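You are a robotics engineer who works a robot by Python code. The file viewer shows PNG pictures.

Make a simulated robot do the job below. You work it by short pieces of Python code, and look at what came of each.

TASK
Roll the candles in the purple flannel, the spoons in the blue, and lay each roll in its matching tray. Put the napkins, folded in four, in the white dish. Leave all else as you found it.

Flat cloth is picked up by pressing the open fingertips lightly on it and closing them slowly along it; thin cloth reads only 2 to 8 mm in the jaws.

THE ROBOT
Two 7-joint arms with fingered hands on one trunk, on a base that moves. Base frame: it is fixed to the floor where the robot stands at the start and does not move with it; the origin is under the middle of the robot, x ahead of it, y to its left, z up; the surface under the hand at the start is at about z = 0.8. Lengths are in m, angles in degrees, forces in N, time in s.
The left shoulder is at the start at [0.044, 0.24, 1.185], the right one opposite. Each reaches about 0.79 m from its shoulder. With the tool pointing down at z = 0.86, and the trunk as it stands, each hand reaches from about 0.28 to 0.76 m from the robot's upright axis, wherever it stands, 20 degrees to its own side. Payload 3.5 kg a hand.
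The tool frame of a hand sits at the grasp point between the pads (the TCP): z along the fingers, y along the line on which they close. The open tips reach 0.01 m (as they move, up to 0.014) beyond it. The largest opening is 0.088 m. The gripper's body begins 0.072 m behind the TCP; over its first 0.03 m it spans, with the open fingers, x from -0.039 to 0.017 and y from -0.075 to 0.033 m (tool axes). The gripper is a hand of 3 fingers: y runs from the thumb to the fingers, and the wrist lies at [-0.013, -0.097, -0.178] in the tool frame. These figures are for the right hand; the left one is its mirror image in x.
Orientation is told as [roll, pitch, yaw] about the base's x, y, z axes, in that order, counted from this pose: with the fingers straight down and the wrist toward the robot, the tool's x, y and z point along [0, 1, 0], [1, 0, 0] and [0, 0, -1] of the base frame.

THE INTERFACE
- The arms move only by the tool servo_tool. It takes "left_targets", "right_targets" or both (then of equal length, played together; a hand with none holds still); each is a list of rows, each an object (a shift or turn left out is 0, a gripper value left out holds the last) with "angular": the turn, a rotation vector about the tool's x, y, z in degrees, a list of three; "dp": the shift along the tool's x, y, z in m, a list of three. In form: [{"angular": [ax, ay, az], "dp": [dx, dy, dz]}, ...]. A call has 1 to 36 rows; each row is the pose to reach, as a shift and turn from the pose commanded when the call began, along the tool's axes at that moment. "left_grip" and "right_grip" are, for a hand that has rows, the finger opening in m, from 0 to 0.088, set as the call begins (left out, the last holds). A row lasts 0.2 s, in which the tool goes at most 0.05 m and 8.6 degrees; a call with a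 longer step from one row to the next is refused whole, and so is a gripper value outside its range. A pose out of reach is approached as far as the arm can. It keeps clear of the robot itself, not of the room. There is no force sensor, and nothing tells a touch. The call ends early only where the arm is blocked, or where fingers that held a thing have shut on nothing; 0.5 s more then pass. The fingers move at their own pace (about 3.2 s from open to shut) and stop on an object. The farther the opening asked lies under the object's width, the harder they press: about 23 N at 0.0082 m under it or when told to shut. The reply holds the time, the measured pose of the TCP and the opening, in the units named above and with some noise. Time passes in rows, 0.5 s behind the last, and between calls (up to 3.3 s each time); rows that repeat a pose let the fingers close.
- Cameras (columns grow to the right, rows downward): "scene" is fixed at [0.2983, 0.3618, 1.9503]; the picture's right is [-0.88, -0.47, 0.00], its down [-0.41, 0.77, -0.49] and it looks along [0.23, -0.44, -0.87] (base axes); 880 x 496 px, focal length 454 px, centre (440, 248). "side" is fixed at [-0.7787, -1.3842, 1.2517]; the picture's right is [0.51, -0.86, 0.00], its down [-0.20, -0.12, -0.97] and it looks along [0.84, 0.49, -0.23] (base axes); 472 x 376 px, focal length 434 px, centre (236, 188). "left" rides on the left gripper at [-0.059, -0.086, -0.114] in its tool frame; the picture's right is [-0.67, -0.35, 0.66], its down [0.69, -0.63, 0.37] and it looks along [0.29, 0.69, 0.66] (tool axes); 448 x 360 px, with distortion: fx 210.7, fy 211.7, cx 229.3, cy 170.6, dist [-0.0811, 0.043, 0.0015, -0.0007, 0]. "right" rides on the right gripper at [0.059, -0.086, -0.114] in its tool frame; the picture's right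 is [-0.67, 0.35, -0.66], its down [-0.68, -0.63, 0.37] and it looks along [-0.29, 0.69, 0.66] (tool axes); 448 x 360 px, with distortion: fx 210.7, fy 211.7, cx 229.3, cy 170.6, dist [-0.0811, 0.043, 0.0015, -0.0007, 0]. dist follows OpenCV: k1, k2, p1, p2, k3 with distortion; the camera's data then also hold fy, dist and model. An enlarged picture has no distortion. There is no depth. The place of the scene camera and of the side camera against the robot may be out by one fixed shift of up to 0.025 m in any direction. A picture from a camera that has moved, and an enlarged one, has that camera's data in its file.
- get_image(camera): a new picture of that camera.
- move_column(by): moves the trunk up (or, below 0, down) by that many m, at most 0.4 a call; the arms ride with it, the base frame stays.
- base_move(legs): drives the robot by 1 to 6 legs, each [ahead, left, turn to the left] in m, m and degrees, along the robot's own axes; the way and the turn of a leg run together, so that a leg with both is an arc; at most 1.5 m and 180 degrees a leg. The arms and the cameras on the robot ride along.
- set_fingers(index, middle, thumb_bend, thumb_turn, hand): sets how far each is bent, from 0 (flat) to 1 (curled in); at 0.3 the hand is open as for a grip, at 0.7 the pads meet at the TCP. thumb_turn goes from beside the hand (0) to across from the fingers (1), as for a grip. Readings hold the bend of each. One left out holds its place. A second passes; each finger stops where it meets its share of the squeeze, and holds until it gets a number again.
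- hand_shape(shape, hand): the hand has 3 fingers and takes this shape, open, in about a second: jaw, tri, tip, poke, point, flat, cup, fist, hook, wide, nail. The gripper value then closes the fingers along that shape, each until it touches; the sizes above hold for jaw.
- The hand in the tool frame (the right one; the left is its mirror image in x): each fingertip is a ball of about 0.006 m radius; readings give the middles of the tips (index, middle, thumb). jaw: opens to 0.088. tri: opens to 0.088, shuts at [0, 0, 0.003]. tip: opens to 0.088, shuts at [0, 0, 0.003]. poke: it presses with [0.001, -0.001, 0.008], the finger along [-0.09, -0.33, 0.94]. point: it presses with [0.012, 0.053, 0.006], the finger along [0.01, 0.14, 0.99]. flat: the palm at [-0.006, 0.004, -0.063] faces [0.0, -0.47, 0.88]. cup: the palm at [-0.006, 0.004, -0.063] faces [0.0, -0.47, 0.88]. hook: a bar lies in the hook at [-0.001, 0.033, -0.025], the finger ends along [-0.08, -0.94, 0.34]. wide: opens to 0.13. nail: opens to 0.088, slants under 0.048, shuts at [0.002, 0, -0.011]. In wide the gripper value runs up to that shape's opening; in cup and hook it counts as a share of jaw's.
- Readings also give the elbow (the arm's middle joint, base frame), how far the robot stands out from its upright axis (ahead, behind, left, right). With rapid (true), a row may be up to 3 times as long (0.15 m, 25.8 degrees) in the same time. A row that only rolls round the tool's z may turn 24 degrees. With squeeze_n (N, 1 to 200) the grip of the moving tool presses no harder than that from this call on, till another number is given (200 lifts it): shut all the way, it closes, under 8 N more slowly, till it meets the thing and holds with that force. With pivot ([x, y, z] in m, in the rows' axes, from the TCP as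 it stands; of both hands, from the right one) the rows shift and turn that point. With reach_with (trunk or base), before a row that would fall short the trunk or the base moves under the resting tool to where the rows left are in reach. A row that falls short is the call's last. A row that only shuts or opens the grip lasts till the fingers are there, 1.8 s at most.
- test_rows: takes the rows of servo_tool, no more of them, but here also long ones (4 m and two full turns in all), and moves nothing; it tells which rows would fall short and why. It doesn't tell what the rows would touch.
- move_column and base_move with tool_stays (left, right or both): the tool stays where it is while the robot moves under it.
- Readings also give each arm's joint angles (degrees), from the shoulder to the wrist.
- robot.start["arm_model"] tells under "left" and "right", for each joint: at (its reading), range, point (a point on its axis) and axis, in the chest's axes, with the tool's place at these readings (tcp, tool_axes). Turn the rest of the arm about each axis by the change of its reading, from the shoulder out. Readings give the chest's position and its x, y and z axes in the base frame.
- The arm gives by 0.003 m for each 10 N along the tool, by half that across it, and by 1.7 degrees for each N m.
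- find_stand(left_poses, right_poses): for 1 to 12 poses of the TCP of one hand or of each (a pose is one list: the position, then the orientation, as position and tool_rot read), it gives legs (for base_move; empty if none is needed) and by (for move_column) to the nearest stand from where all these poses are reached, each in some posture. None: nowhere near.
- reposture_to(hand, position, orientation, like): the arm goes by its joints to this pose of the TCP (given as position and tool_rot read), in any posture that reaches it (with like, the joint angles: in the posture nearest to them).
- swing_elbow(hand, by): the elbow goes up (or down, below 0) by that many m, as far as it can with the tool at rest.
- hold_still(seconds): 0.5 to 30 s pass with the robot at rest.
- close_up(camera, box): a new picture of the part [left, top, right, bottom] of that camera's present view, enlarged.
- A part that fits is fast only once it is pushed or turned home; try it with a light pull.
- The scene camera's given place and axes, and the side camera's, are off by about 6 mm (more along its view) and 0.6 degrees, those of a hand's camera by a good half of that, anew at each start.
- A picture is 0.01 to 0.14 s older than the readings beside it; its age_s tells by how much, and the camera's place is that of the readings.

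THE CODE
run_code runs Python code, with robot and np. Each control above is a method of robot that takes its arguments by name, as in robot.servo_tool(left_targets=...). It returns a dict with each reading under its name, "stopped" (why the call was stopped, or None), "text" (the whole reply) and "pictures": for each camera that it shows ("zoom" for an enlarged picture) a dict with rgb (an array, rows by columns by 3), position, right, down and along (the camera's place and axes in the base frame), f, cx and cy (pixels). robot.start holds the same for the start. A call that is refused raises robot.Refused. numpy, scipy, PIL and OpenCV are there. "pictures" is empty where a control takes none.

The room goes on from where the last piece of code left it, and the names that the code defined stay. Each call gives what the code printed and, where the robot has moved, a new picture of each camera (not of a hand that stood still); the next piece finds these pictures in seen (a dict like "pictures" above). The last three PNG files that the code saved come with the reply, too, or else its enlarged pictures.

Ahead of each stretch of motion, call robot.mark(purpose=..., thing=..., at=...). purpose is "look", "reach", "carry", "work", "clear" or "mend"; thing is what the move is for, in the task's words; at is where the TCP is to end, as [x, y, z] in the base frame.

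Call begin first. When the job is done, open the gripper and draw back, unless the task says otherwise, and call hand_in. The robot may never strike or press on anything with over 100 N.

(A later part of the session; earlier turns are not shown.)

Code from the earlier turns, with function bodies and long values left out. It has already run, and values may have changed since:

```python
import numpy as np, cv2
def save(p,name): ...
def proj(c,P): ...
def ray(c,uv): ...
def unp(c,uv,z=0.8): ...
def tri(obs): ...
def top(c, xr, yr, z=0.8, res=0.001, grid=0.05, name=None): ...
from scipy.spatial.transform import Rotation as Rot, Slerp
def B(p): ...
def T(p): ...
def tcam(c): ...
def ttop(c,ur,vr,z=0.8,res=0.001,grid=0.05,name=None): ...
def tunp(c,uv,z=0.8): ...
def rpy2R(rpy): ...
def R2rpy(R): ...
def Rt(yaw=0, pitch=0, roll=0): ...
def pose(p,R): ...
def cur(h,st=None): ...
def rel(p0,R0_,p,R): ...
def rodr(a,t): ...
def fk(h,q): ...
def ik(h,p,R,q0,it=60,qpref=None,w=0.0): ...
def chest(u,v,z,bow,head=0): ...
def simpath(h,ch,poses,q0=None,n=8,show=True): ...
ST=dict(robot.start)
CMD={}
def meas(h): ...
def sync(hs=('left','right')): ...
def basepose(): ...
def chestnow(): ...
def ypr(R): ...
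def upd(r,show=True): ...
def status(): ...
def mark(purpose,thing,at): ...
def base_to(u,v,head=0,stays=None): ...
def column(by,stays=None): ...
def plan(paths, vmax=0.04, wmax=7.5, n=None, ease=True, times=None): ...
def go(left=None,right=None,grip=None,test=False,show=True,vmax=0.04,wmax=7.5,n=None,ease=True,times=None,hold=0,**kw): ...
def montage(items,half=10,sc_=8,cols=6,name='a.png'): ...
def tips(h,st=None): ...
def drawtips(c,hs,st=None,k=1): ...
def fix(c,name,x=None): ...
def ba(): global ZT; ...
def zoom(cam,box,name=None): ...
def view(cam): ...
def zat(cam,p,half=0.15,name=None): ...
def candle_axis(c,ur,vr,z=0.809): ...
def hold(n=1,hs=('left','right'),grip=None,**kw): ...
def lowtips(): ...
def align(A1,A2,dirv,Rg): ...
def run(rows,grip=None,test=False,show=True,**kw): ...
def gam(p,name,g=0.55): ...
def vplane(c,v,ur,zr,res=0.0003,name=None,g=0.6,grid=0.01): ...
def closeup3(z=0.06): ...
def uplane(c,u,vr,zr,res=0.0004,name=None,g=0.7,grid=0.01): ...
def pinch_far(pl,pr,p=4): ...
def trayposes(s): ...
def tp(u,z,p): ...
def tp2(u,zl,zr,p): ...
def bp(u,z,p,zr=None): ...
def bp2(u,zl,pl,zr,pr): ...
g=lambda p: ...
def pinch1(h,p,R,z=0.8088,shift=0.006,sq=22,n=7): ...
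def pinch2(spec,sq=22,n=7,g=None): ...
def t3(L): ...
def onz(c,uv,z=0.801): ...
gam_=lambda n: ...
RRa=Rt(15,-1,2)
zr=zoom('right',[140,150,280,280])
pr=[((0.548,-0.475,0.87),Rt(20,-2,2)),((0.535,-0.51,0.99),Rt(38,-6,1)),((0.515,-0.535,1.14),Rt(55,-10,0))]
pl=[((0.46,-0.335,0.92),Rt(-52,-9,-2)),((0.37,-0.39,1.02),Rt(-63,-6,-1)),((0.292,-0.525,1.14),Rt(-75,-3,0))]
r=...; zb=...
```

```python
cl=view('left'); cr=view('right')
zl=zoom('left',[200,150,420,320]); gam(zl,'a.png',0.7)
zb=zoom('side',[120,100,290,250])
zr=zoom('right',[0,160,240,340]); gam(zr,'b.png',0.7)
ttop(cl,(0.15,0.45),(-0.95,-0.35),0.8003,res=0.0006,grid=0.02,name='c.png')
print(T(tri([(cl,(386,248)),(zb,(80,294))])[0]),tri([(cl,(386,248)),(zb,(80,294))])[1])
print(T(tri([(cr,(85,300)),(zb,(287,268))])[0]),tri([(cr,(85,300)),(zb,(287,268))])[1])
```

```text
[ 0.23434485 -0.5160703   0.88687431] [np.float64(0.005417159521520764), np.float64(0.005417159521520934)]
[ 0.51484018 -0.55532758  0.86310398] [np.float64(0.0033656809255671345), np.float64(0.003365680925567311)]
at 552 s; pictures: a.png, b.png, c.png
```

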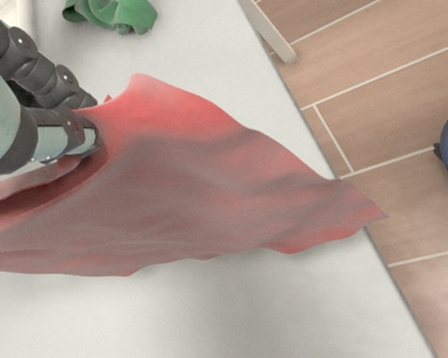

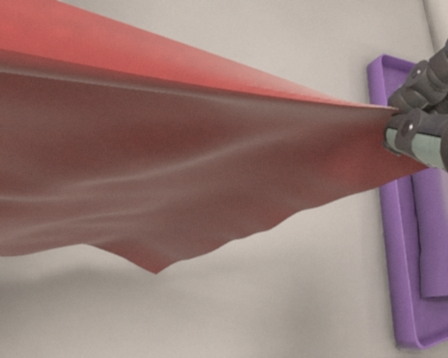

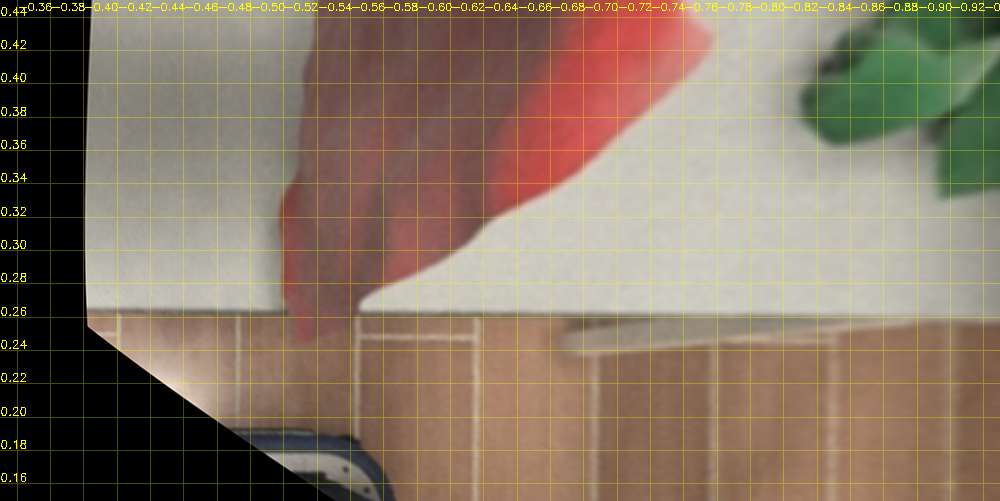

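```python
v0=-0.555; uL=0.271; uR=0.492; dz=-0.016
S=[(0.02,1.105),(-0.01,1.078),(-0.057,1.045),(-0.12,0.99),(-0.17,0.938)]
pr=[((uR,v0+s,z),Rt(55+i,-10+2*i,0)) for i,(s,z) in enumerate(S)]
pl=[((uL,v0+s,z+dz),Rt(-75,-3,0)) for i,(s,z) in enumerate(S)]
simpath('left',chestnow(),pl,ST['left_joint angles']); simpath('right',chestnow(),pr,ST['right_joint angles'])
r=go(left=pl,right=pr,test=True,vmax=0.022)
if 'every row' in r['text']:
    mark('work','red napkin',(uR,v0-0.17,0.938))
    r=go(left=pl,right=pr,vmax=0.022)
    zb=zoom('side',[140,170,280,270]); gam(zb,'c.png',0.7)
    zs=zat('scene',(0.39,-0.62,0.82),0.22); gam(zs,'b.png',0.7)
    cl=view('left'); ttop(cl,(0.18,0.58),(-0.80,-0.48),0.801,res=0.0005,grid=0.02,name='a.png')
```

```text
left [ 0.271 -0.535  1.089] q [ 97.  65. -64. 133. 113. -63.  37.] err 0.000 0.0 worst 0.000 elbow [ 0.23 -0.14  1.24] wrist [ 0.26 -0.43  1.26]
left [ 0.271 -0.565  1.062] q [ 96.  58. -67. 132. 103. -62.  43.] err 0.000 0.0 worst 0.000 elbow [ 0.26 -0.17  1.23] wrist [ 0.26 -0.46  1.23]
left [ 0.271 -0.612  1.029] q [ 95.  47. -72. 128.  92. -62.  50.] err 0.000 0.0 worst 0.000 elbow [ 0.28 -0.22  1.21] wrist [ 0.26 -0.51  1.2 ]
left [ 0.271 -0.675  0.974] q [ 92.  32. -76. 118.  80. -62.  56.] err 0.000 0.0 worst 0.000 elbow [ 0.3  -0.29  1.16] wrist [ 0.26 -0.57  1.15]
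left [ 0.271 -0.725  0.922] q [ 88.  20. -80. 107.  72. -60.  55.] err 0.000 0.0 worst 0.000 elbow [ 0.3  -0.34  1.12] wrist [ 0.26 -0.62  1.09]
right [ 0.492 -0.535  1.105] q [ 84.  34. -43.  87.  96. -82.  33.] err 0.000 0.0 worst 0.000 elbow [ 0.29 -0.87  1.14] wrist [ 0.43 -0.65  1.26]
right [ 0.492 -0.565  1.078] q [ 80.  37. -43.  89.  98. -82.  29.] err 0.000 0.0 worst 0.000 elbow [ 0.29 -0.89  1.13] wrist [ 0.44 -0.67  1.24]
right [ 0.492 -0.612  1.045] q [ 74.  42. -41.  92. 100. -82.  23.] err 0.000 0.0 worst 0.000 elbow [ 0.27 -0.92  1.11] wrist [ 0.44 -0.72  1.21]
right [ 0.492 -0.675  0.99 ] q [ 64.  48. -39.  93. 102. -80.  12.] err 0.000 0.0 worst 0.000 elbow [ 0.24 -0.96  1.08] wrist [ 0.44 -0.77  1.16]
right [ 0.492 -0.725  0.938] q [ 57.  50. -37.  90. 103. -78.   2.] err 0.000 0.0 worst 0.000 elbow [ 0.22 -0.98  1.06] wrist [ 0.45 -0.82  1.11]
TEST 16 rows: ['every row is in reach']
t 556.0 base [-0.073 -0.561 -0.35 ] chest [-0.057 -0.563  1.155] bow 7.8 out [0.6, 0.26, 0.31, 0.5]
  left [ 0.2713 -0.7263  0.9233] ypr [-74.8  -3.2  -0.1] dev [ 0.3 -1.3  1.3] gap 0.0 bend [0.7, 0.72, 0.7, 1.0] q [91, 21, -81, 108, 72, -59, 58] elb [ 0.3  -0.34  1.13]
  right [ 0.4917 -0.725   0.9376] ypr [58.8 -1.9 -0.2] dev [-0.3 -0.  -0.4] gap 0.0 bend [0.71, 0.71, 0.68, 1.0] q [58, 51, -38, 91, 103, -78, 3] elb [ 0.22 -0.98  1.06]
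at 556 s; pictures: scene, right, left, side, c.png, b.png, a.png
```

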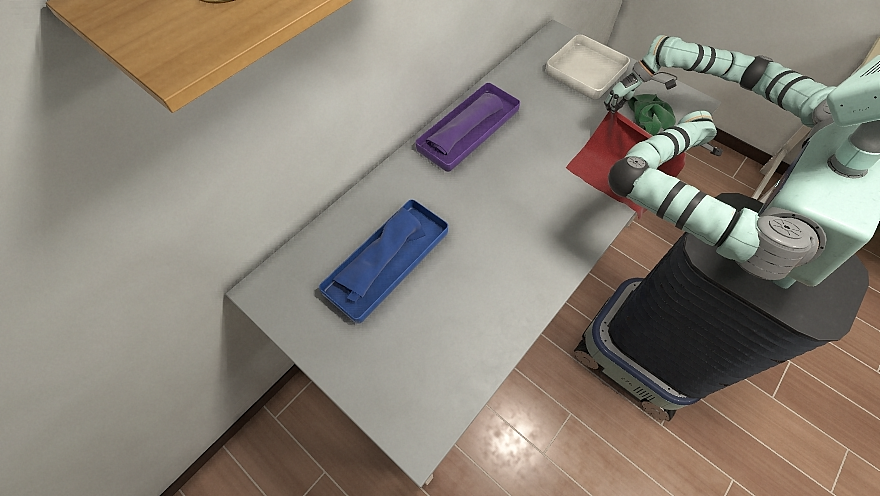

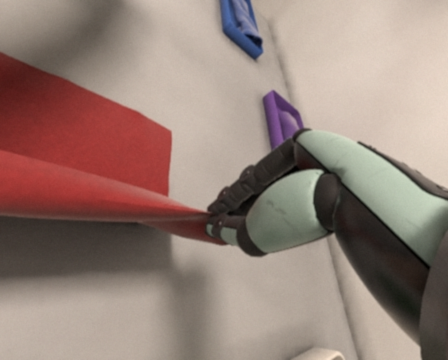

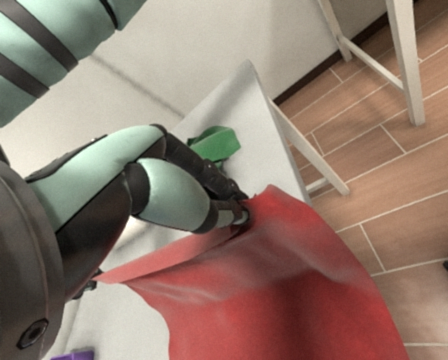

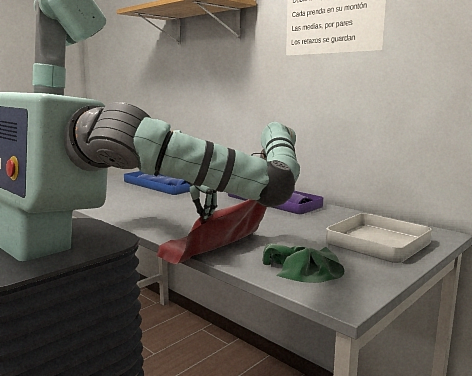

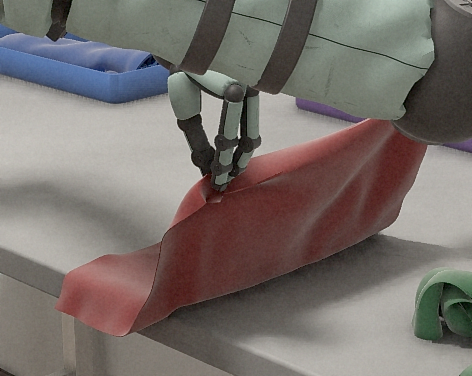

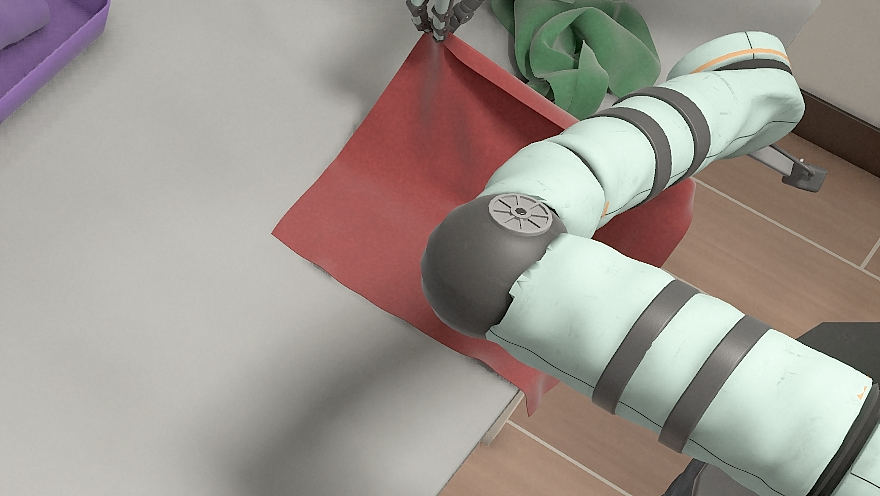

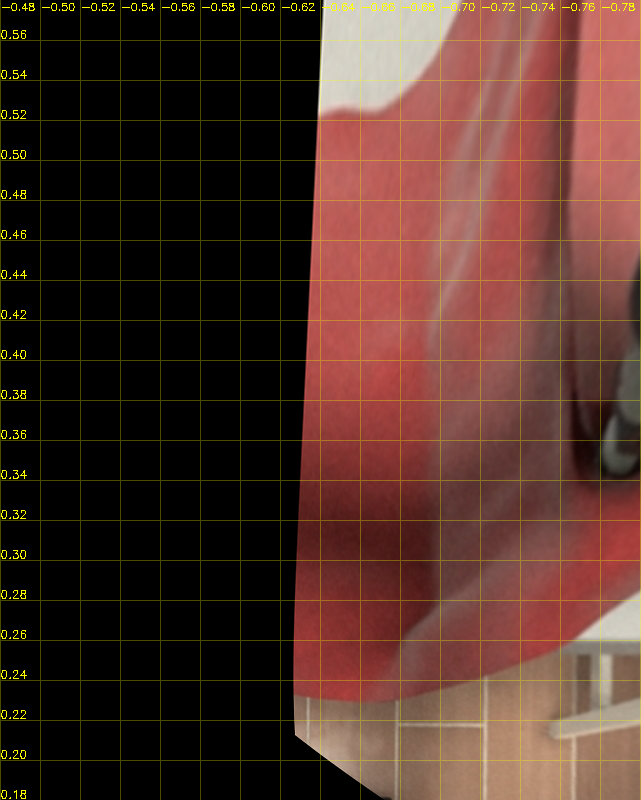

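```python
print('far corner',onz(zs,(272,234)),T(tri([(zs,(272,234)),(view('right'),(171,131))])[0]))
print('near corner',T(tri([(zs,(529,417)),(zb,(56,311))])[0]),tri([(zs,(529,417)),(zb,(56,311))])[1])
print('edge at table edge',onz(zs,(521,389)),onz(zs,(400,320)))
zl=zoom('left',[190,150,330,270]); gam(zl,'a.png',0.7)
ze=zoom('side',[180,195,235,240]); gam(ze,'b.png',0.7)
zr=zoom('right',[120,150,280,280]); gam(zr,'c.png',0.7)
```

```text
far corner [ 0.5176 -0.5533  0.801 ] [ 0.51673144 -0.55332405  0.80048779]
near corner [ 0.24479838 -0.5490119   0.7727082 ] [np.float64(9.439078798086263e-06), np.float64(9.43907879811066e-06)]
edge at table edge [ 0.2632 -0.5467  0.801 ] [ 0.3796 -0.5438  0.801 ]
at 556 s; pictures: a.png, b.png, c.png
```

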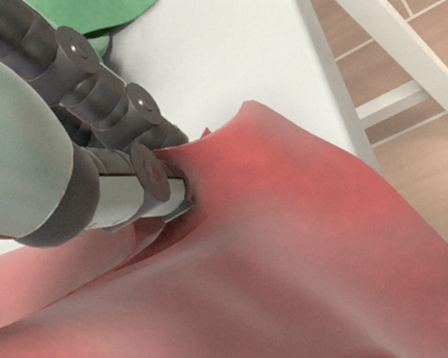

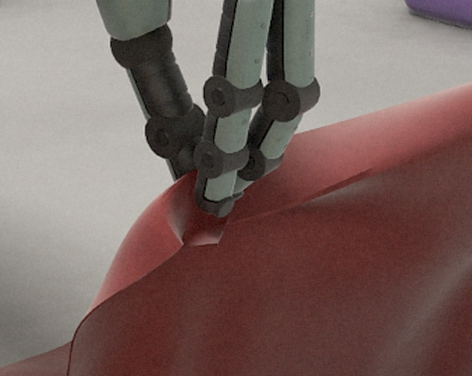

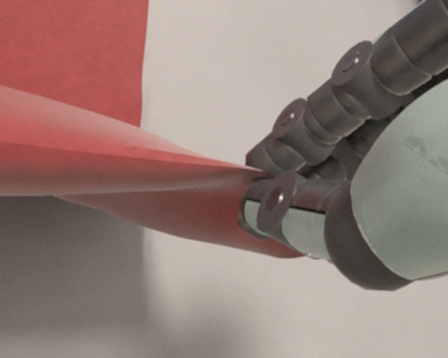

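```python
mark('work','red napkin',(0.495,-0.569,0.82))
v0=-0.551
S=[(-0.12,0.925),(-0.067,0.895),(-0.032,0.855),(-0.017,0.82)]
pr=[((0.493+0.0005*i,v0+s,z),Rt(60,0+3*i,0)) for i,(s,z) in enumerate(S)]
pl=[((0.271,v0+s-0.003*i,z-[0.016,0.012,0.006,0.0][i]),Rt(-75,-5-4*i,0)) for i,(s,z) in enumerate(S)]
r=go(left=pl,right=pr,test=True,vmax=0.025)
if 'every row' in r['text']:
    r=go(left=pl,right=pr,vmax=0.025)
    zb=zoom('side',[140,190,260,280]); gam(zb,'c.png',0.7)
    zs=zat('scene',(0.39,-0.62,0.82),0.22); gam(zs,'b.png',0.7)
    zl=zoom('left',[120,100,360,320]); gam(zl,'a.png',0.7)
```

```text
TEST 10 rows: ['every row is in reach']
t 559.0 base [-0.073 -0.561 -0.35 ] chest [-0.057 -0.561  1.155] bow 7.8 out [0.6, 0.26, 0.47, 0.35]
  left [ 0.2706 -0.5768  0.8206] ypr [-75.  -16.9  -0. ] dev [-0.4  0.2  0.6] gap 0.0 bend [0.7, 0.72, 0.7, 1.0] q [58, 49, -82, 123, 38, -33, 40] elb [ 0.22 -0.16  1.03]
  right [ 0.4943 -0.5677  0.8198] ypr [60.   8.9  0. ] dev [-0.2  0.3 -0.2] gap 0.0 bend [0.71, 0.71, 0.68, 1.0] q [66, 23, -54, 68, 85, -74, 10] elb [ 0.26 -0.84  1.02]
at 559 s; pictures: scene, right, left, side, c.png, b.png, a.png
```

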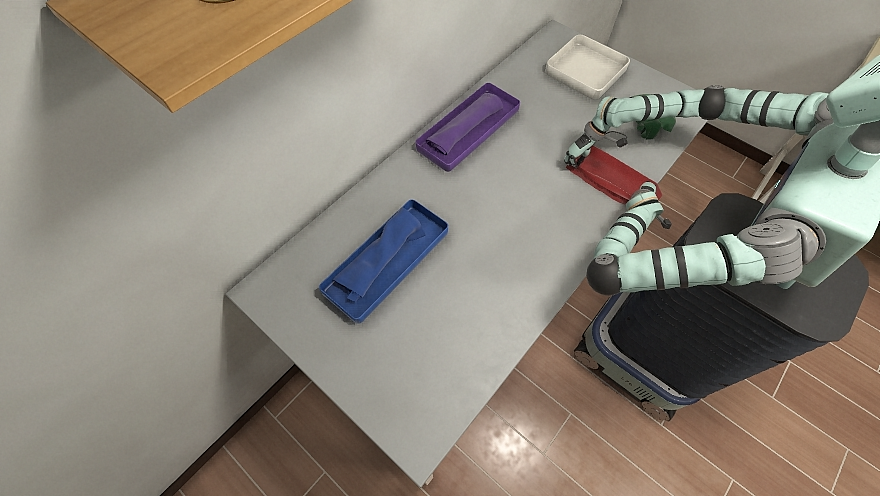

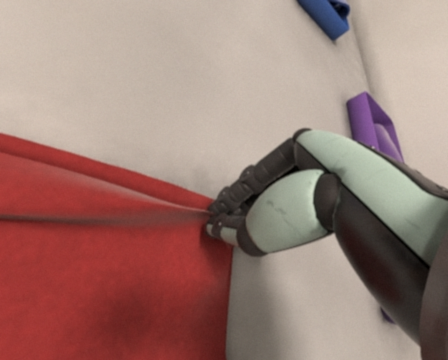

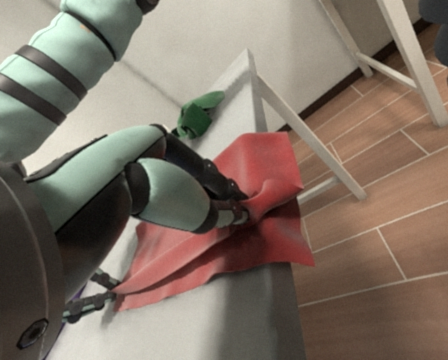

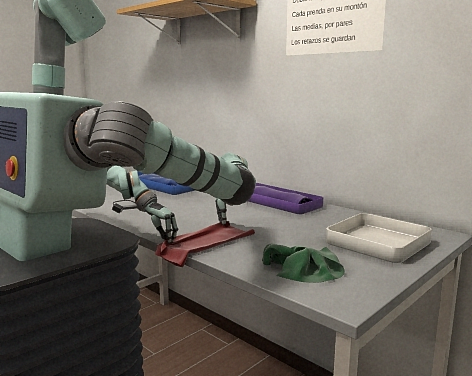

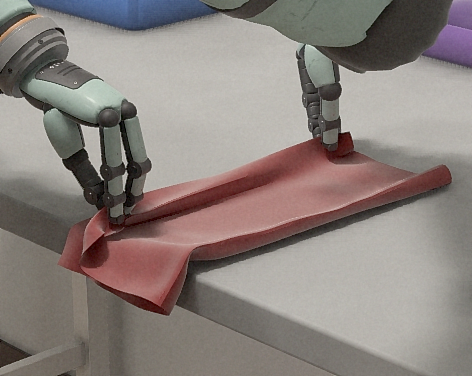

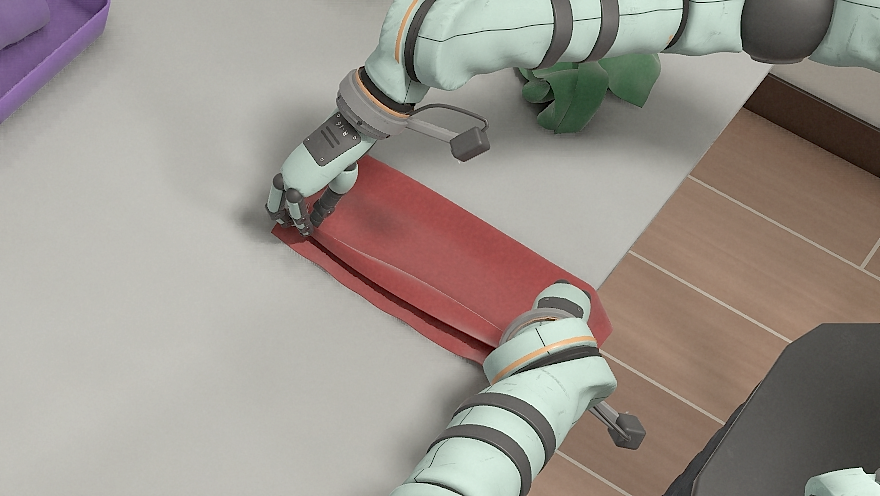

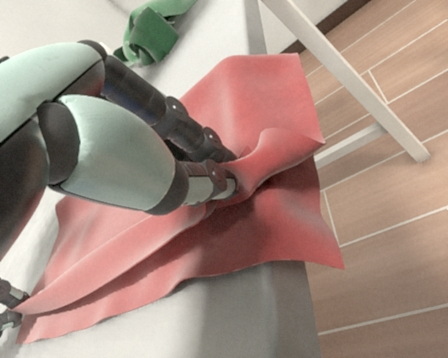

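```python
ttop(zs,(0.20,0.56),(-0.76,-0.50),0.81,res=0.0004,grid=0.02,name='a.png')
cr=view('right'); ttop(cr,(0.36,0.56),(-0.72,-0.50),0.81,res=0.0003,grid=0.02,name='b.png')
ze=zoom('side',[150,225,200,270]); gam(ze,'c.png',0.7)
```

```text
at 559 s; pictures: a.png, b.png, c.png
```

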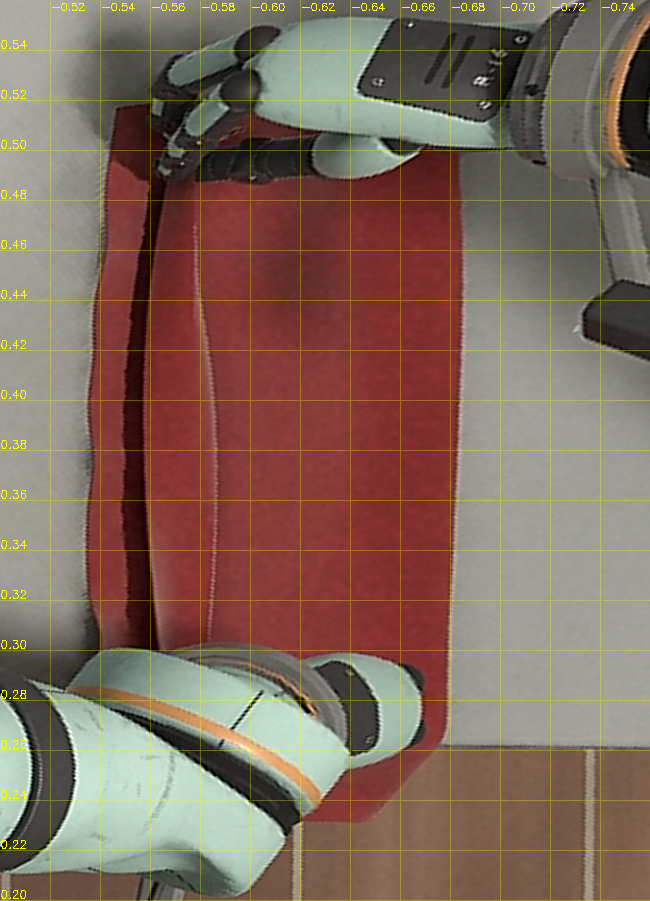

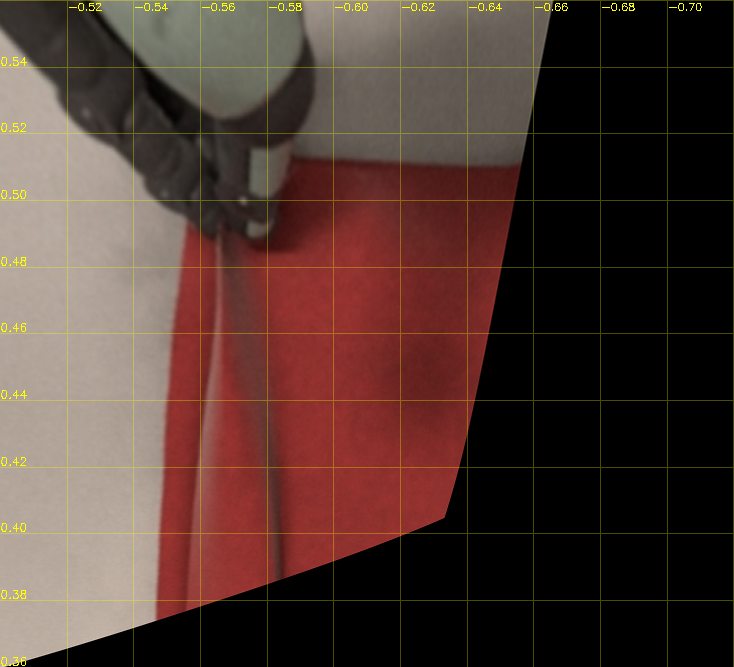

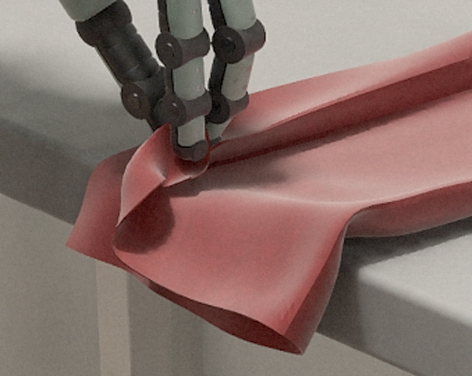

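```python
mark('clear','red napkin',(0.495,-0.56,0.83))
r=go(left=[((0.271,-0.570,0.826),Rt(-75,-19,0))],right=[((0.495,-0.563,0.824),Rt(60,9,0))],n=3,grip=0.026)
ze=zoom('side',[145,200,260,275]); gam(ze,'c.png',0.7)
zl=zoom('left',[130,130,330,310]); gam(zl,'a.png',0.7)
zr=zoom('right',[120,150,280,280]); gam(zr,'b.png',0.7)
```

```text
t 560.9 base [-0.073 -0.561 -0.35 ] chest [-0.057 -0.561  1.155] bow 7.8 out [0.61, 0.26, 0.48, 0.34]
  left [ 0.2703 -0.5714  0.8263] ypr [-74.6 -18.9   0. ] dev [-0.7 -1.4  0.3] gap 0.0246 bend [0.58, 0.58, 0.59, 1.0] q [56, 51, -81, 124, 36, -31, 39] elb [ 0.21 -0.15  1.03]
  right [ 0.4952 -0.5634  0.8234] ypr [60.   8.9  0. ] dev [ 0.2 -0.4 -0.6] gap 0.0269 bend [0.59, 0.58, 0.57, 1.0] q [67, 22, -54, 67, 85, -75, 10] elb [ 0.27 -0.83  1.03]
at 561 s; pictures: scene, right, left, side, c.png, a.png, b.png
```

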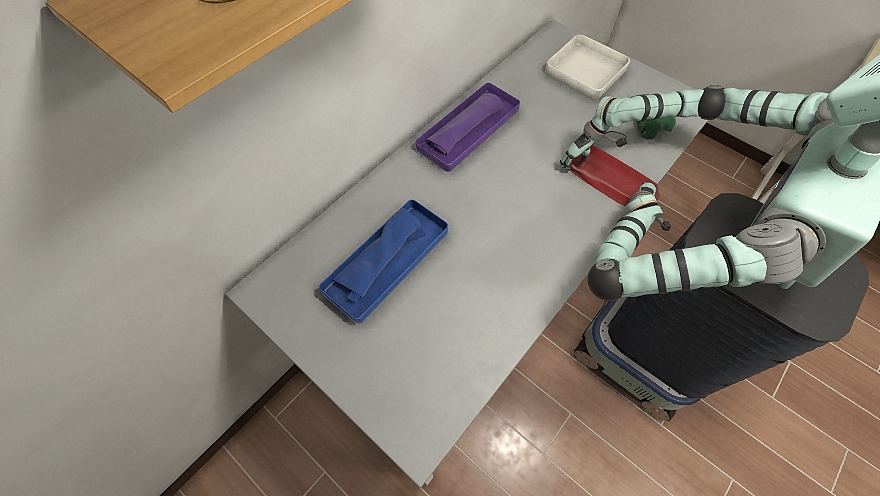

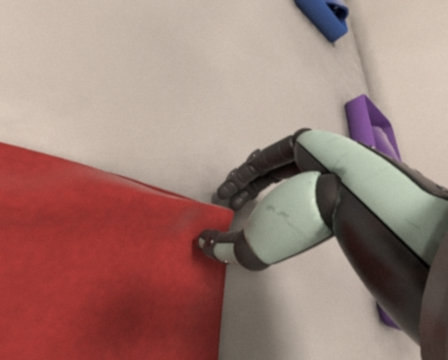

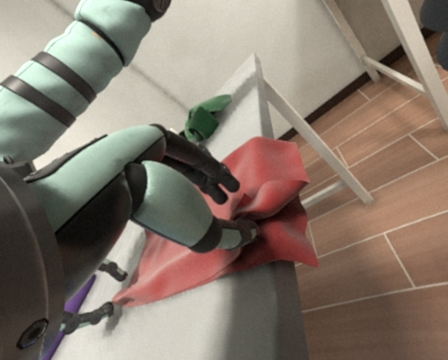

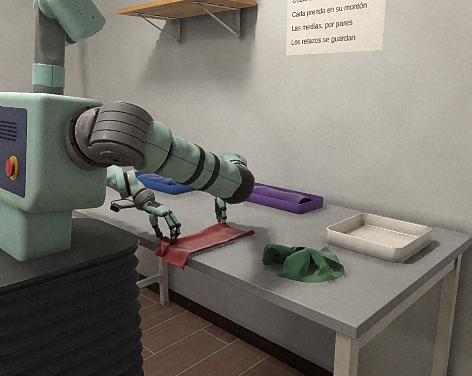

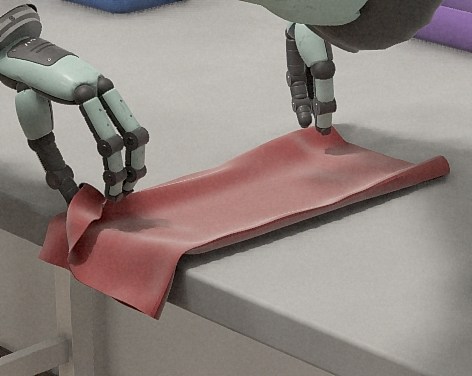

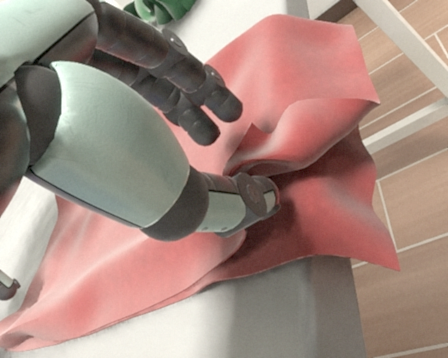

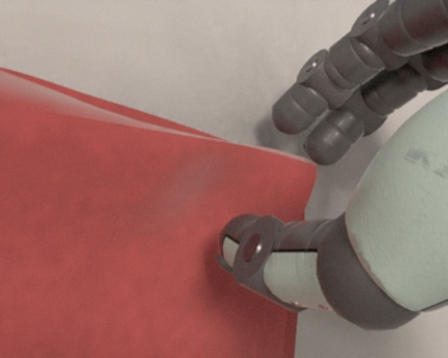

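```python
pl=[((0.264,-0.545,0.822),Rt(-78,-14,0)),((0.258,-0.505,0.826),Rt(-78,-14,0)),((0.265,-0.485,0.87),Rt(-70,-16,0))]
pr=[((0.497,-0.552,0.832),Rt(60,8,0)),((0.49,-0.555,0.865),Rt(55,2,0)),((0.46,-0.60,0.90),Rt(45,-6,0))]
r=go(left=pl,right=pr,test=True,vmax=0.022)
if 'every row' in r['text']:
    r=go(left=pl,right=pr,vmax=0.022)
    ze=zoom('side',[145,200,260,275]); gam(ze,'c.png',0.7)
    zl=zoom('left',[160,100,360,290]); gam(zl,'a.png',0.7)
    zs=zat('scene',(0.39,-0.62,0.82),0.22); ttop(zs,(0.20,0.56),(-0.76,-0.50),0.805,res=0.0004,grid=0.02,name='b.png')
```

```text
TEST 7 rows: ['every row is in reach']
t 562.8 base [-0.073 -0.561 -0.35 ] chest [-0.057 -0.561  1.155] bow 7.7 out [0.58, 0.26, 0.55, 0.44]
  left [ 0.2643 -0.4862  0.8706] ypr [-69.9 -16.   -0.2] dev [-0.7 -1.2  0.6] gap 0.0246 bend [0.58, 0.58, 0.59, 1.0] q [59, 70, -80, 137, 42, -29, 40] elb [ 0.17 -0.08  1.11]
  right [ 0.4595 -0.6004  0.899 ] ypr [45.  -6.2 -0.1] dev [-0.5 -0.4 -1. ] gap 0.0269 bend [0.59, 0.58, 0.57, 1.0] q [57, 39, -48, 102, 70, -72, 40] elb [ 0.23 -0.93  1.02]
at 563 s; pictures: scene, right, left, side, c.png, a.png, b.png
```

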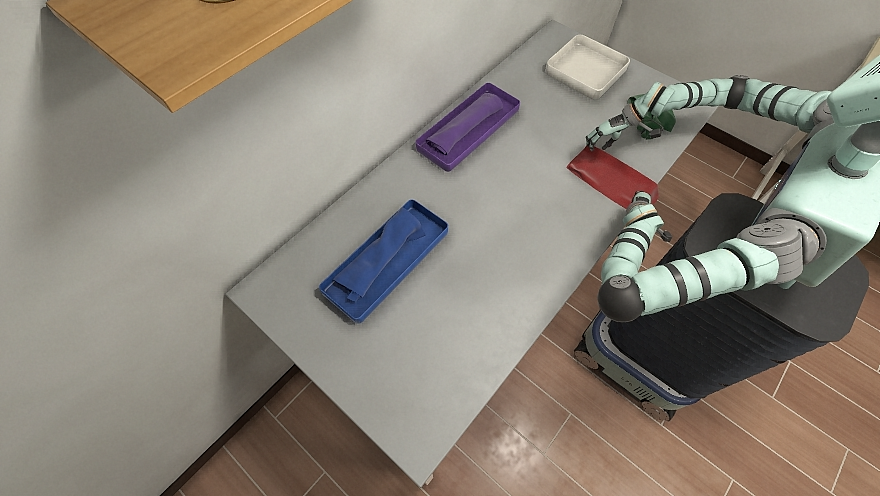

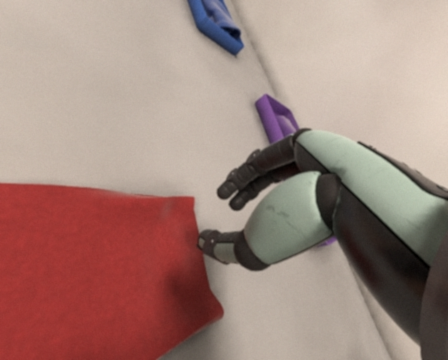

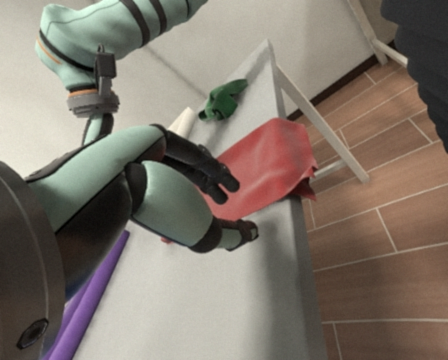

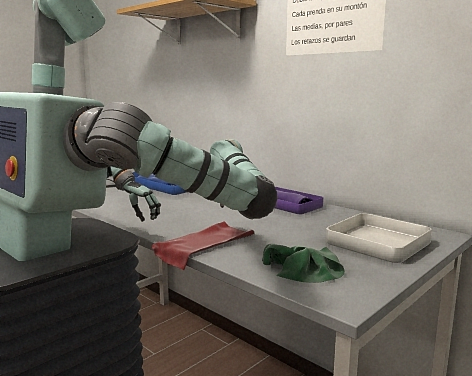

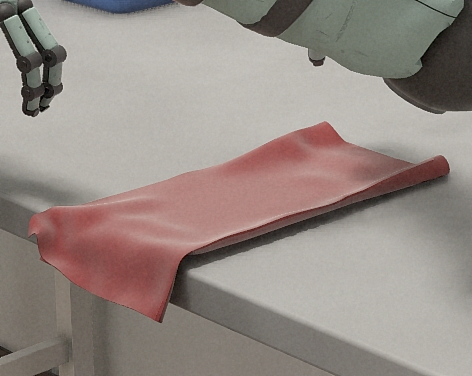

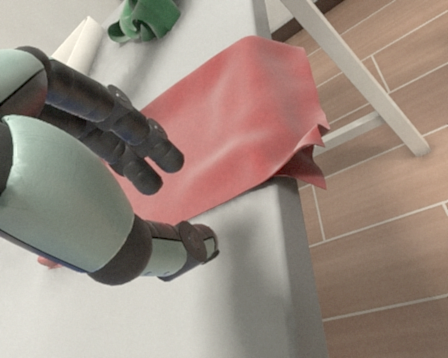

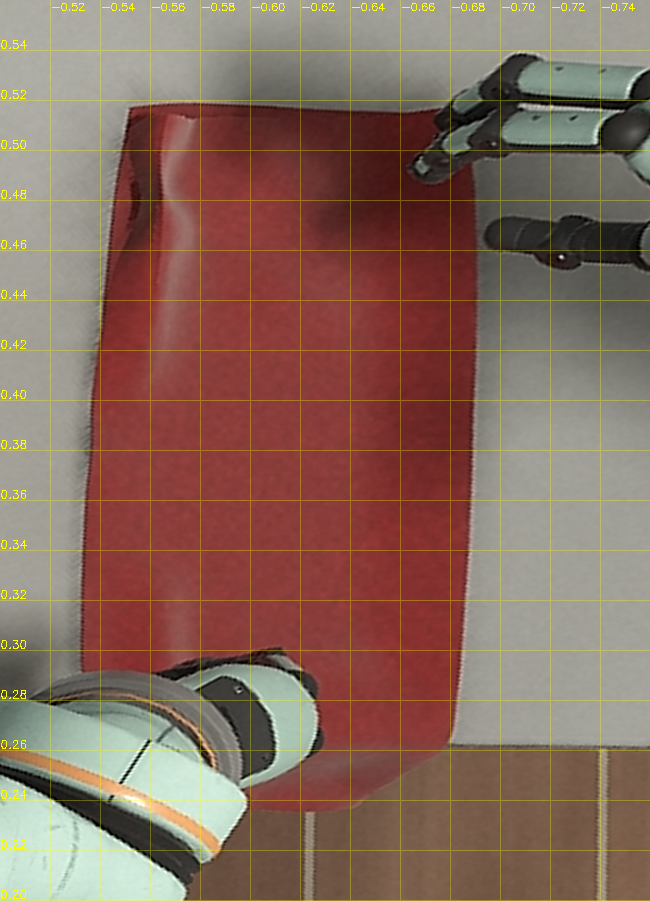

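```python
za=zoom('left',[265,110,335,210]); gam(za,'a.png',0.7)
zb=zoom('side',[148,232,198,274]); gam(zb,'b.png',0.7)
```

```text
at 563 s; pictures: a.png, b.png
```

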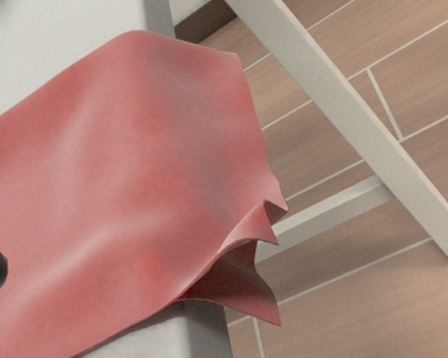

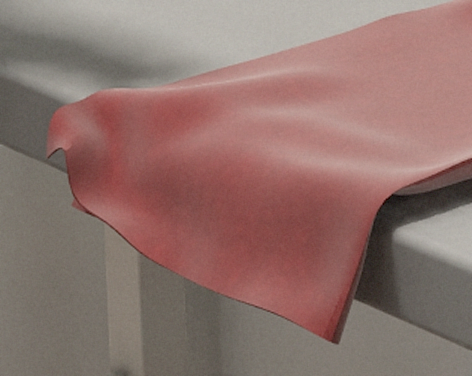

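```python
for nm,L in {'crease corner':[(za,(238,54)),(zb,(338,344))],'crease top':[(za,(135,31)),(zb,(385,198))],'bottom corner':[(za,(281,326)),(zb,(72,204))],'top corner':[(za,(278,244)),(zb,(48,158))],'top e1':[(za,(264,201)),(zb,(65,149))],'top e2':[(za,(288,211)),(zb,(72,198))],'mid':[(za,(258,125)),(zb,(180,277))]}.items():
    r=tri(L); print(nm,T(r[0]).round(4),np.round(r[1],4))
print('table edge',onz(za,(185,305),0.8003),onz(za,(190,355),0.8003),onz(za,(143,5),0.8003))
```

```text
crease corner [ 0.2386 -0.6769  0.77  ] [0.0018 0.0018]
crease top [ 0.2613 -0.6744  0.8092] [0.0011 0.0011]
bottom corner [ 0.2465 -0.5371  0.7737] [0.0004 0.0004]
top corner [ 0.2322 -0.5457  0.7961] [0.0004 0.0004]
top e1 [ 0.2306 -0.557   0.8025] [0.0006 0.0006]
top e2 [ 0.2292 -0.5624  0.7885] [0.0001 0.0001]
mid [ 0.2321 -0.615   0.7782] [0.0023 0.0023]
table edge [ 0.2608 -0.5363  0.8003] [ 0.2615 -0.5194  0.8003] [ 0.2599 -0.7047  0.8003]
at 563 s; pictures: none, as the robot has not moved
```

```python
def Rg(h,pitch,toe=20):
    s=1 if h=='right' else -1
    return Rot.from_euler('y',pitch+70,degrees=True).as_matrix()@Rt(s*toe,-70,0)
print(ypr(Rg('right',-70)),ypr(Rg('right',-25)))
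qL=ST['left_joint angles']; qR=ST['right_joint angles']
for bu in (-0.27,-0.32):
    print('base',bu)
    ch=chest(bu+0.015,-0.605,1.156,7.7)
    a=simpath('left',ch,[(CMD['left'][0],CMD['left'][1]),((0.22,-0.53,0.83),Rt(-35,-50,0)),((0.23,-0.55,0.794),Rg('left',-70)),((0.262,-0.555,0.794),Rg('left',-70)),((0.27,-0.555,0.84),Rg('left',-70)),((0.36,-0.555,1.14),Rg('left',-30))],qL)
    b=simpath('right',ch,[(CMD['right'][0]+[bu+0.073,-0.045,0],CMD['right'][1]),((0.21,-0.67,0.84),Rt(30,-45,0)),((0.23,-0.665,0.794),Rg('right',-70)),((0.262,-0.66,0.794),Rg('right',-70)),((0.27,-0.66,0.84),Rg('right',-70)),((0.36,-0.66,1.14),Rg('right',-30))],qR)
```

```text
[ 2.00000000e+01 -7.00000000e+01  3.18055468e-15] [  7.47348769 -25.92557544  15.59922636]
base -0.27
left [ 0.265 -0.485  0.87 ] q [ 108.   49. -138.   91.   49.   32.   32.] err 0.000 0.0 worst 0.000 elbow [ 0.08 -0.25  1.24] wrist [ 0.23 -0.35  1.01]
left [ 0.22 -0.53  0.83] q [ 58.  53. -96. 108. 101.  61. -67.] err 0.000 0.0 worst 0.000 elbow [ 0.01 -0.18  1.04] wrist [ 0.06 -0.41  0.87]
left [ 0.23  -0.55   0.794] q [ 43.  33. -88.  84.  73.  87. -72.] err 0.000 0.0 worst 0.000 elbow [-0.03 -0.25  0.94] wrist [ 0.05 -0.47  0.76]
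left [ 0.262 -0.555  0.794] q [ 46.  30. -88.  78.  75.  85. -68.] err 0.000 0.0 worst 0.000 elbow [-0.01 -0.27  0.94] wrist [ 0.08 -0.47  0.76]
left [ 0.27  -0.555  0.84 ] q [ 49.  35. -86.  88.  81.  82. -73.] err 0.000 0.0 worst 0.000 elbow [-0.   -0.25  0.96] wrist [ 0.09 -0.47  0.81]
left [ 0.36  -0.555  1.14 ] q [ 141.   45. -141.  101.  163.   29.  -14.] err 0.006 7.4 worst 0.006 elbow [ 0.02 -0.31  1.39] wrist [ 0.21 -0.45  1.22]
right [ 0.263 -0.645  0.9  ] q [ 57.  39. -47. 102.  70. -72.  39.] err 0.000 0.0 worst 0.000 elbow [ 0.04 -0.97  1.02] wrist [ 0.19 -0.74  1.07]
right [ 0.21 -0.67  0.84] q [ 11.  26. -33. 113.  -6. -25.  42.] err 0.000 0.0 worst 0.000 elbow [-0.17 -0.96  0.88] wrist [ 0.05 -0.78  0.9 ]
right [ 0.23  -0.665  0.794] q [  1.  -8.  -9.  83. -37.  36.  10.] err 0.000 0.0 worst 0.000 elbow [-0.22 -0.8   0.85] wrist [ 0.05 -0.75  0.76]
right [ 0.262 -0.66   0.794] q [  8.  -9.  -6.  76. -36.  36.   9.] err 0.000 0.0 worst 0.000 elbow [-0.19 -0.79  0.85] wrist [ 0.08 -0.74  0.76]
right [ 0.27 -0.66  0.84] q [  7.  -7.  -9.  86. -35.  25.  16.] err 0.000 0.0 worst 0.000 elbow [-0.19 -0.8   0.85] wrist [ 0.09 -0.74  0.81]
right [ 0.36 -0.66  1.14] q [ 63.  14.  -8. 101.  46. -96.  57.] err 0.000 0.0 worst 0.000 elbow [ 0.06 -0.85  1.01] wrist [ 0.2  -0.74  1.24]
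base -0.32
left [ 0.265 -0.485  0.87 ] q [ 107.   41. -143.   75.   43.   42.   40.] err 0.000 0.0 worst 0.000 elbow [ 0.04 -0.29  1.23] wrist [ 0.23 -0.35  1.01]
left [ 0.22 -0.53  0.83] q [ 61.  50. -95.  98. 102.  55. -58.] err 0.000 0.0 worst 0.000 elbow [-0.03 -0.2   1.04] wrist [ 0.06 -0.41  0.87]
left [ 0.23  -0.55   0.794] q [ 47.  30. -88.  74.  76.  83. -64.] err 0.000 0.0 worst 0.000 elbow [-0.06 -0.27  0.95] wrist [ 0.05 -0.47  0.76]
left [ 0.262 -0.555  0.794] q [ 50.  26. -88.  66.  78.  80. -58.] err 0.000 0.0 worst 0.000 elbow [-0.04 -0.29  0.95] wrist [ 0.08 -0.47  0.76]
left [ 0.27  -0.555  0.84 ] q [ 53.  32. -85.  77.  83.  77. -64.] err 0.000 0.0 worst 0.000 elbow [-0.03 -0.27  0.97] wrist [ 0.09 -0.47  0.81]
left [ 0.36  -0.555  1.14 ] q [ 137.   40. -142.   86.  162.   18.   -4.] err 0.005 5.7 worst 0.005 elbow [-0.01 -0.34  1.37] wrist [ 0.21 -0.45  1.23]
right [ 0.213 -0.645  0.9  ] q [ 57.  39. -47. 102.  70. -72.  39.] err 0.000 0.0 worst 0.000 elbow [-0.01 -0.97  1.02] wrist [ 0.14 -0.74  1.07]
right [ 0.21 -0.67  0.84] q [ 18.  25. -31. 104.   1. -22.  37.] err 0.000 0.0 worst 0.000 elbow [-0.18 -0.95  0.88] wrist [ 0.05 -0.78  0.9 ]
right [ 0.23  -0.665  0.794] q [ 11.  -6.  -8.  73. -29.  36.   5.] err 0.000 0.0 worst 0.000 elbow [-0.22 -0.81  0.85] wrist [ 0.05 -0.75  0.76]
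right [ 0.262 -0.66   0.794] q [ 18.  -6.  -5.  65. -28.  37.   4.] err 0.000 0.0 worst 0.000 elbow [-0.18 -0.8   0.86] wrist [ 0.08 -0.74  0.76]
right [ 0.27 -0.66  0.84] q [ 17.  -5.  -7.  76. -27.  26.  11.] err 0.000 0.0 worst 0.000 elbow [-0.19 -0.81  0.86] wrist [ 0.09 -0.74  0.81]
right [ 0.36 -0.66  1.14] q [ 68.  15.  -8.  87.  44. -85.  50.] err 0.000 0.0 worst 0.000 elbow [ 0.03 -0.85  1.03] wrist [ 0.2  -0.74  1.24]
at 563 s; pictures: none, as the robot has not moved
```

```python
print([j['range'] for j in robot.start['arm_model']['left']['joints']] if 'joints' in robot.start['arm_model']['left'] else robot.start['arm_model']['left'].keys())
for bu in (-0.29,):
    ch=chest(bu+0.015,-0.605,1.156,7.7); d=np.array([bu+0.073,-0.045,0])
    a=simpath('left',ch,[(CMD['left'][0]+d,CMD['left'][1]),((0.14,-0.53,0.85),Rt(-35,-30,0)),((0.19,-0.54,0.82),Rt(-25,-55,0)),((0.23,-0.55,0.794),Rg('left',-70)),((0.262,-0.555,0.794),Rg('left',-70)),((0.27,-0.555,0.84),Rg('left',-70)),((0.32,-0.555,0.95),Rg('left',-45)),((0.36,-0.555,1.14),Rg('left',-30))],qL)
```

```text
dict_keys(['at', 'range', 'point', 'axis', 'slides', 'tcp', 'tool_axes'])
left [ 0.048 -0.53   0.87 ] q [ 59.  70. -81. 136.  42. -28.  40.] err 0.000 0.0 worst 0.000 elbow [-0.05 -0.13  1.11] wrist [ 0.01 -0.39  1.01]
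left [ 0.14 -0.53  0.85] q [ 27.  50. -52. 128.   7. -49.  68.] err 0.000 0.0 worst 0.000 elbow [-0.12 -0.16  0.96] wrist [ 0.01 -0.42  0.96]
left [ 0.19 -0.54  0.82] q [  2.  14. -27. 105. -66.  -6.  80.] err 0.000 0.0 worst 0.000 elbow [-0.24 -0.3   0.86] wrist [ 0.01 -0.44  0.84]
left [ 0.23  -0.55   0.794] q [  5. -19.   6.  79. -64.  44.  22.] err 0.000 0.0 worst 0.000 elbow [-0.22 -0.46  0.87] wrist [ 0.05 -0.47  0.76]
left [ 0.262 -0.555  0.794] q [ 12. -19.   9.  72. -62.  44.  20.] err 0.000 0.0 worst 0.000 elbow [-0.19 -0.46  0.87] wrist [ 0.08 -0.47  0.76]
left [ 0.27  -0.555  0.84 ] q [ 11. -18.   5.  82. -65.  34.  31.] err 0.000 0.1 worst 0.000 elbow [-0.2  -0.46  0.87] wrist [ 0.09 -0.47  0.81]
left [ 0.32  -0.555  0.95 ] q [ 39.  27. -36. 103.  -1. -47.  72.] err 0.000 0.0 worst 0.000 elbow [-0.05 -0.27  0.93] wrist [ 0.14 -0.47  1.  ]
left [ 0.36  -0.555  1.14 ] q [ 70.  32. -27.  96.  52. -82.  70.] err 0.000 0.0 worst 0.000 elbow [ 0.06 -0.29  1.07] wrist [ 0.2  -0.47  1.24]
at 563 s; pictures: none, as the robot has not moved
```

```python
mark('reach','red napkin',(0.235,-0.66,0.795))
base_to(-0.285,-0.606,0)
pl=[((0.13,-0.53,0.855),Rt(-42,-30,0)),((0.185,-0.54,0.825),Rt(-28,-55,0)),((0.225,-0.545,0.797),Rg('left',-70))]
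pr=[((0.225,-0.665,0.875),Rt(35,-28,0)),((0.215,-0.675,0.83),Rt(26,-54,0)),((0.225,-0.671,0.794),Rg('right',-70))]
r=go(left=pl,right=pr,test=True); print(r['text'])
r=go(left=pl+[((0.262,-0.555,0.794),Rg('left',-70))],right=pr+[((0.262,-0.66,0.794),Rg('right',-70))],test=True); print(r['text'])
```

```text
t 565.0 base [-0.289 -0.606 -0.05 ] chest [-0.278 -0.608  1.155] bow 7.6 out [0.57, 0.26, 0.55, 0.44]
  left [ 0.0431 -0.5319  0.8712] ypr [-69.8 -16.   -0.1] dev [0. 0. 0.] gap 0.0246 bend [0.58, 0.58, 0.59, 1.0] q [59, 70, -80, 137, 41, -29, 40] elb [-0.05 -0.13  1.11]
  right [ 0.2392 -0.6459  0.9004] ypr [45.3 -6.2 -0.2] dev [0. 0. 0.] gap 0.0269 bend [0.59, 0.58, 0.57, 1.0] q [57, 39, -48, 102, 70, -72, 40] elb [ 0.01 -0.98  1.02]
TEST 12 rows: ['every row is in reach']
every row is in reach
left fingertips at the last pose, as now bent (base frame): [[0.105, -0.591, 0.813], [0.112, -0.579, 0.813], [0.096, -0.579, 0.777]]
right fingertips at the last pose, as now bent (base frame): [[0.08, -0.698, 0.81], [0.082, -0.712, 0.81], [0.066, -0.705, 0.774]]
TEST 13 rows: ['every row is in reach']
every row is in reach
left fingertips at the last pose, as now bent (base frame): [[0.139, -0.609, 0.81], [0.146, -0.597, 0.81], [0.13, -0.597, 0.774]]
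right fingertips at the last pose, as now bent (base frame): [[0.118, -0.695, 0.81], [0.12, -0.709, 0.81], [0.105, -0.702, 0.774]]
at 565 s; pictures: scene, right, left, side
```

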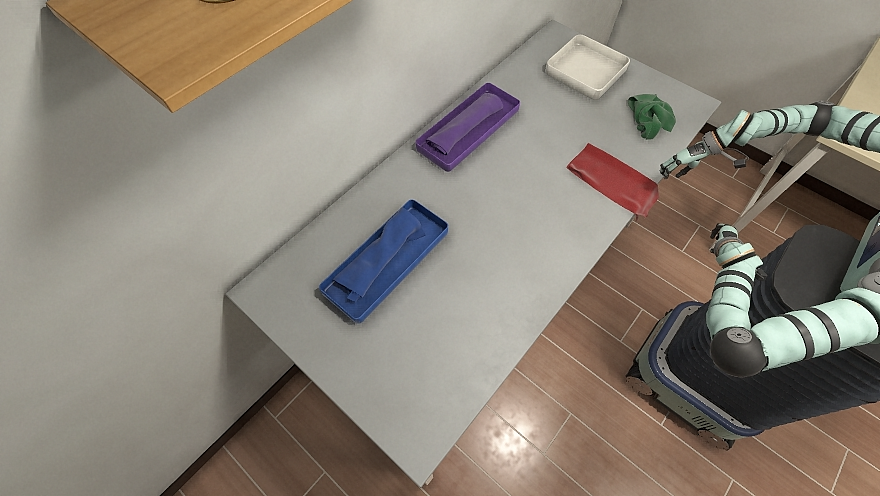

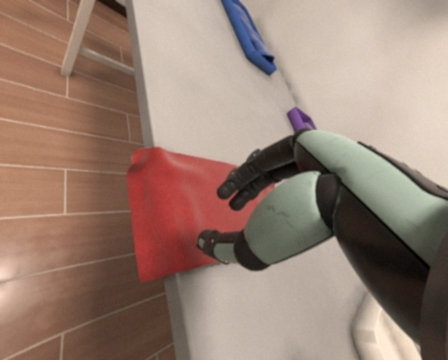

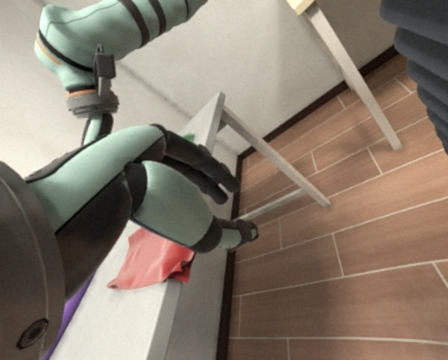

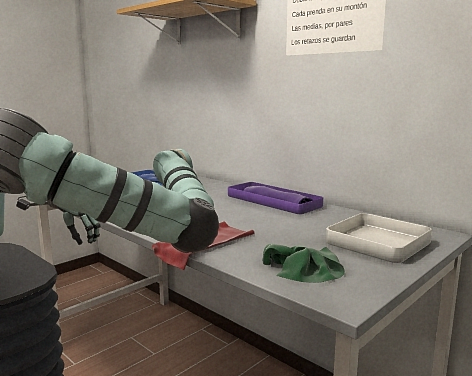

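```python
r=go(left=pl,right=pr,grip=0.062)
for h in('left','right'): print(h,T(tips(h)).round(4).tolist())
zl=zoom('left',[120,100,340,330]); gam(zl,'a.png',0.7)
zr=zoom('right',[100,100,320,330]); gam(zr,'b.png',0.7)
zb=zoom('side',[120,215,220,290]); gam(zb,'c.png',0.7)
```

```text
t 569.2 base [-0.29  -0.606 -0.05 ] chest [-0.278 -0.608  1.155] bow 7.7 out [0.54, 0.26, 0.36, 0.3]
  left [ 0.2263 -0.5452  0.7961] ypr [-20.  -70.2  -0.2] dev [ 1.3 -0.2 -0.9] gap 0.0651 bend [0.42, 0.42, 0.39, 0.99] q [11, 12, -32, 81, 26, 37, -34] elb [-0.19 -0.32  0.86]
  right [ 0.2258 -0.6712  0.7934] ypr [ 20.4 -69.9  -0.3] dev [ 0.8 -0.2 -0.6] gap 0.0615 bend [0.42, 0.42, 0.42, 0.99] q [5, -7, -8, 80, -34, 35, 9] elb [-0.23 -0.81  0.85]
left [[0.2402, -0.5553, 0.8292], [0.244, -0.5426, 0.83], [0.217, -0.5413, 0.7598]]
right [[0.2386, -0.6608, 0.8266], [0.2432, -0.674, 0.827], [0.2155, -0.6754, 0.7569]]
at 569 s; pictures: scene, right, left, side, a.png, b.png, c.png
```

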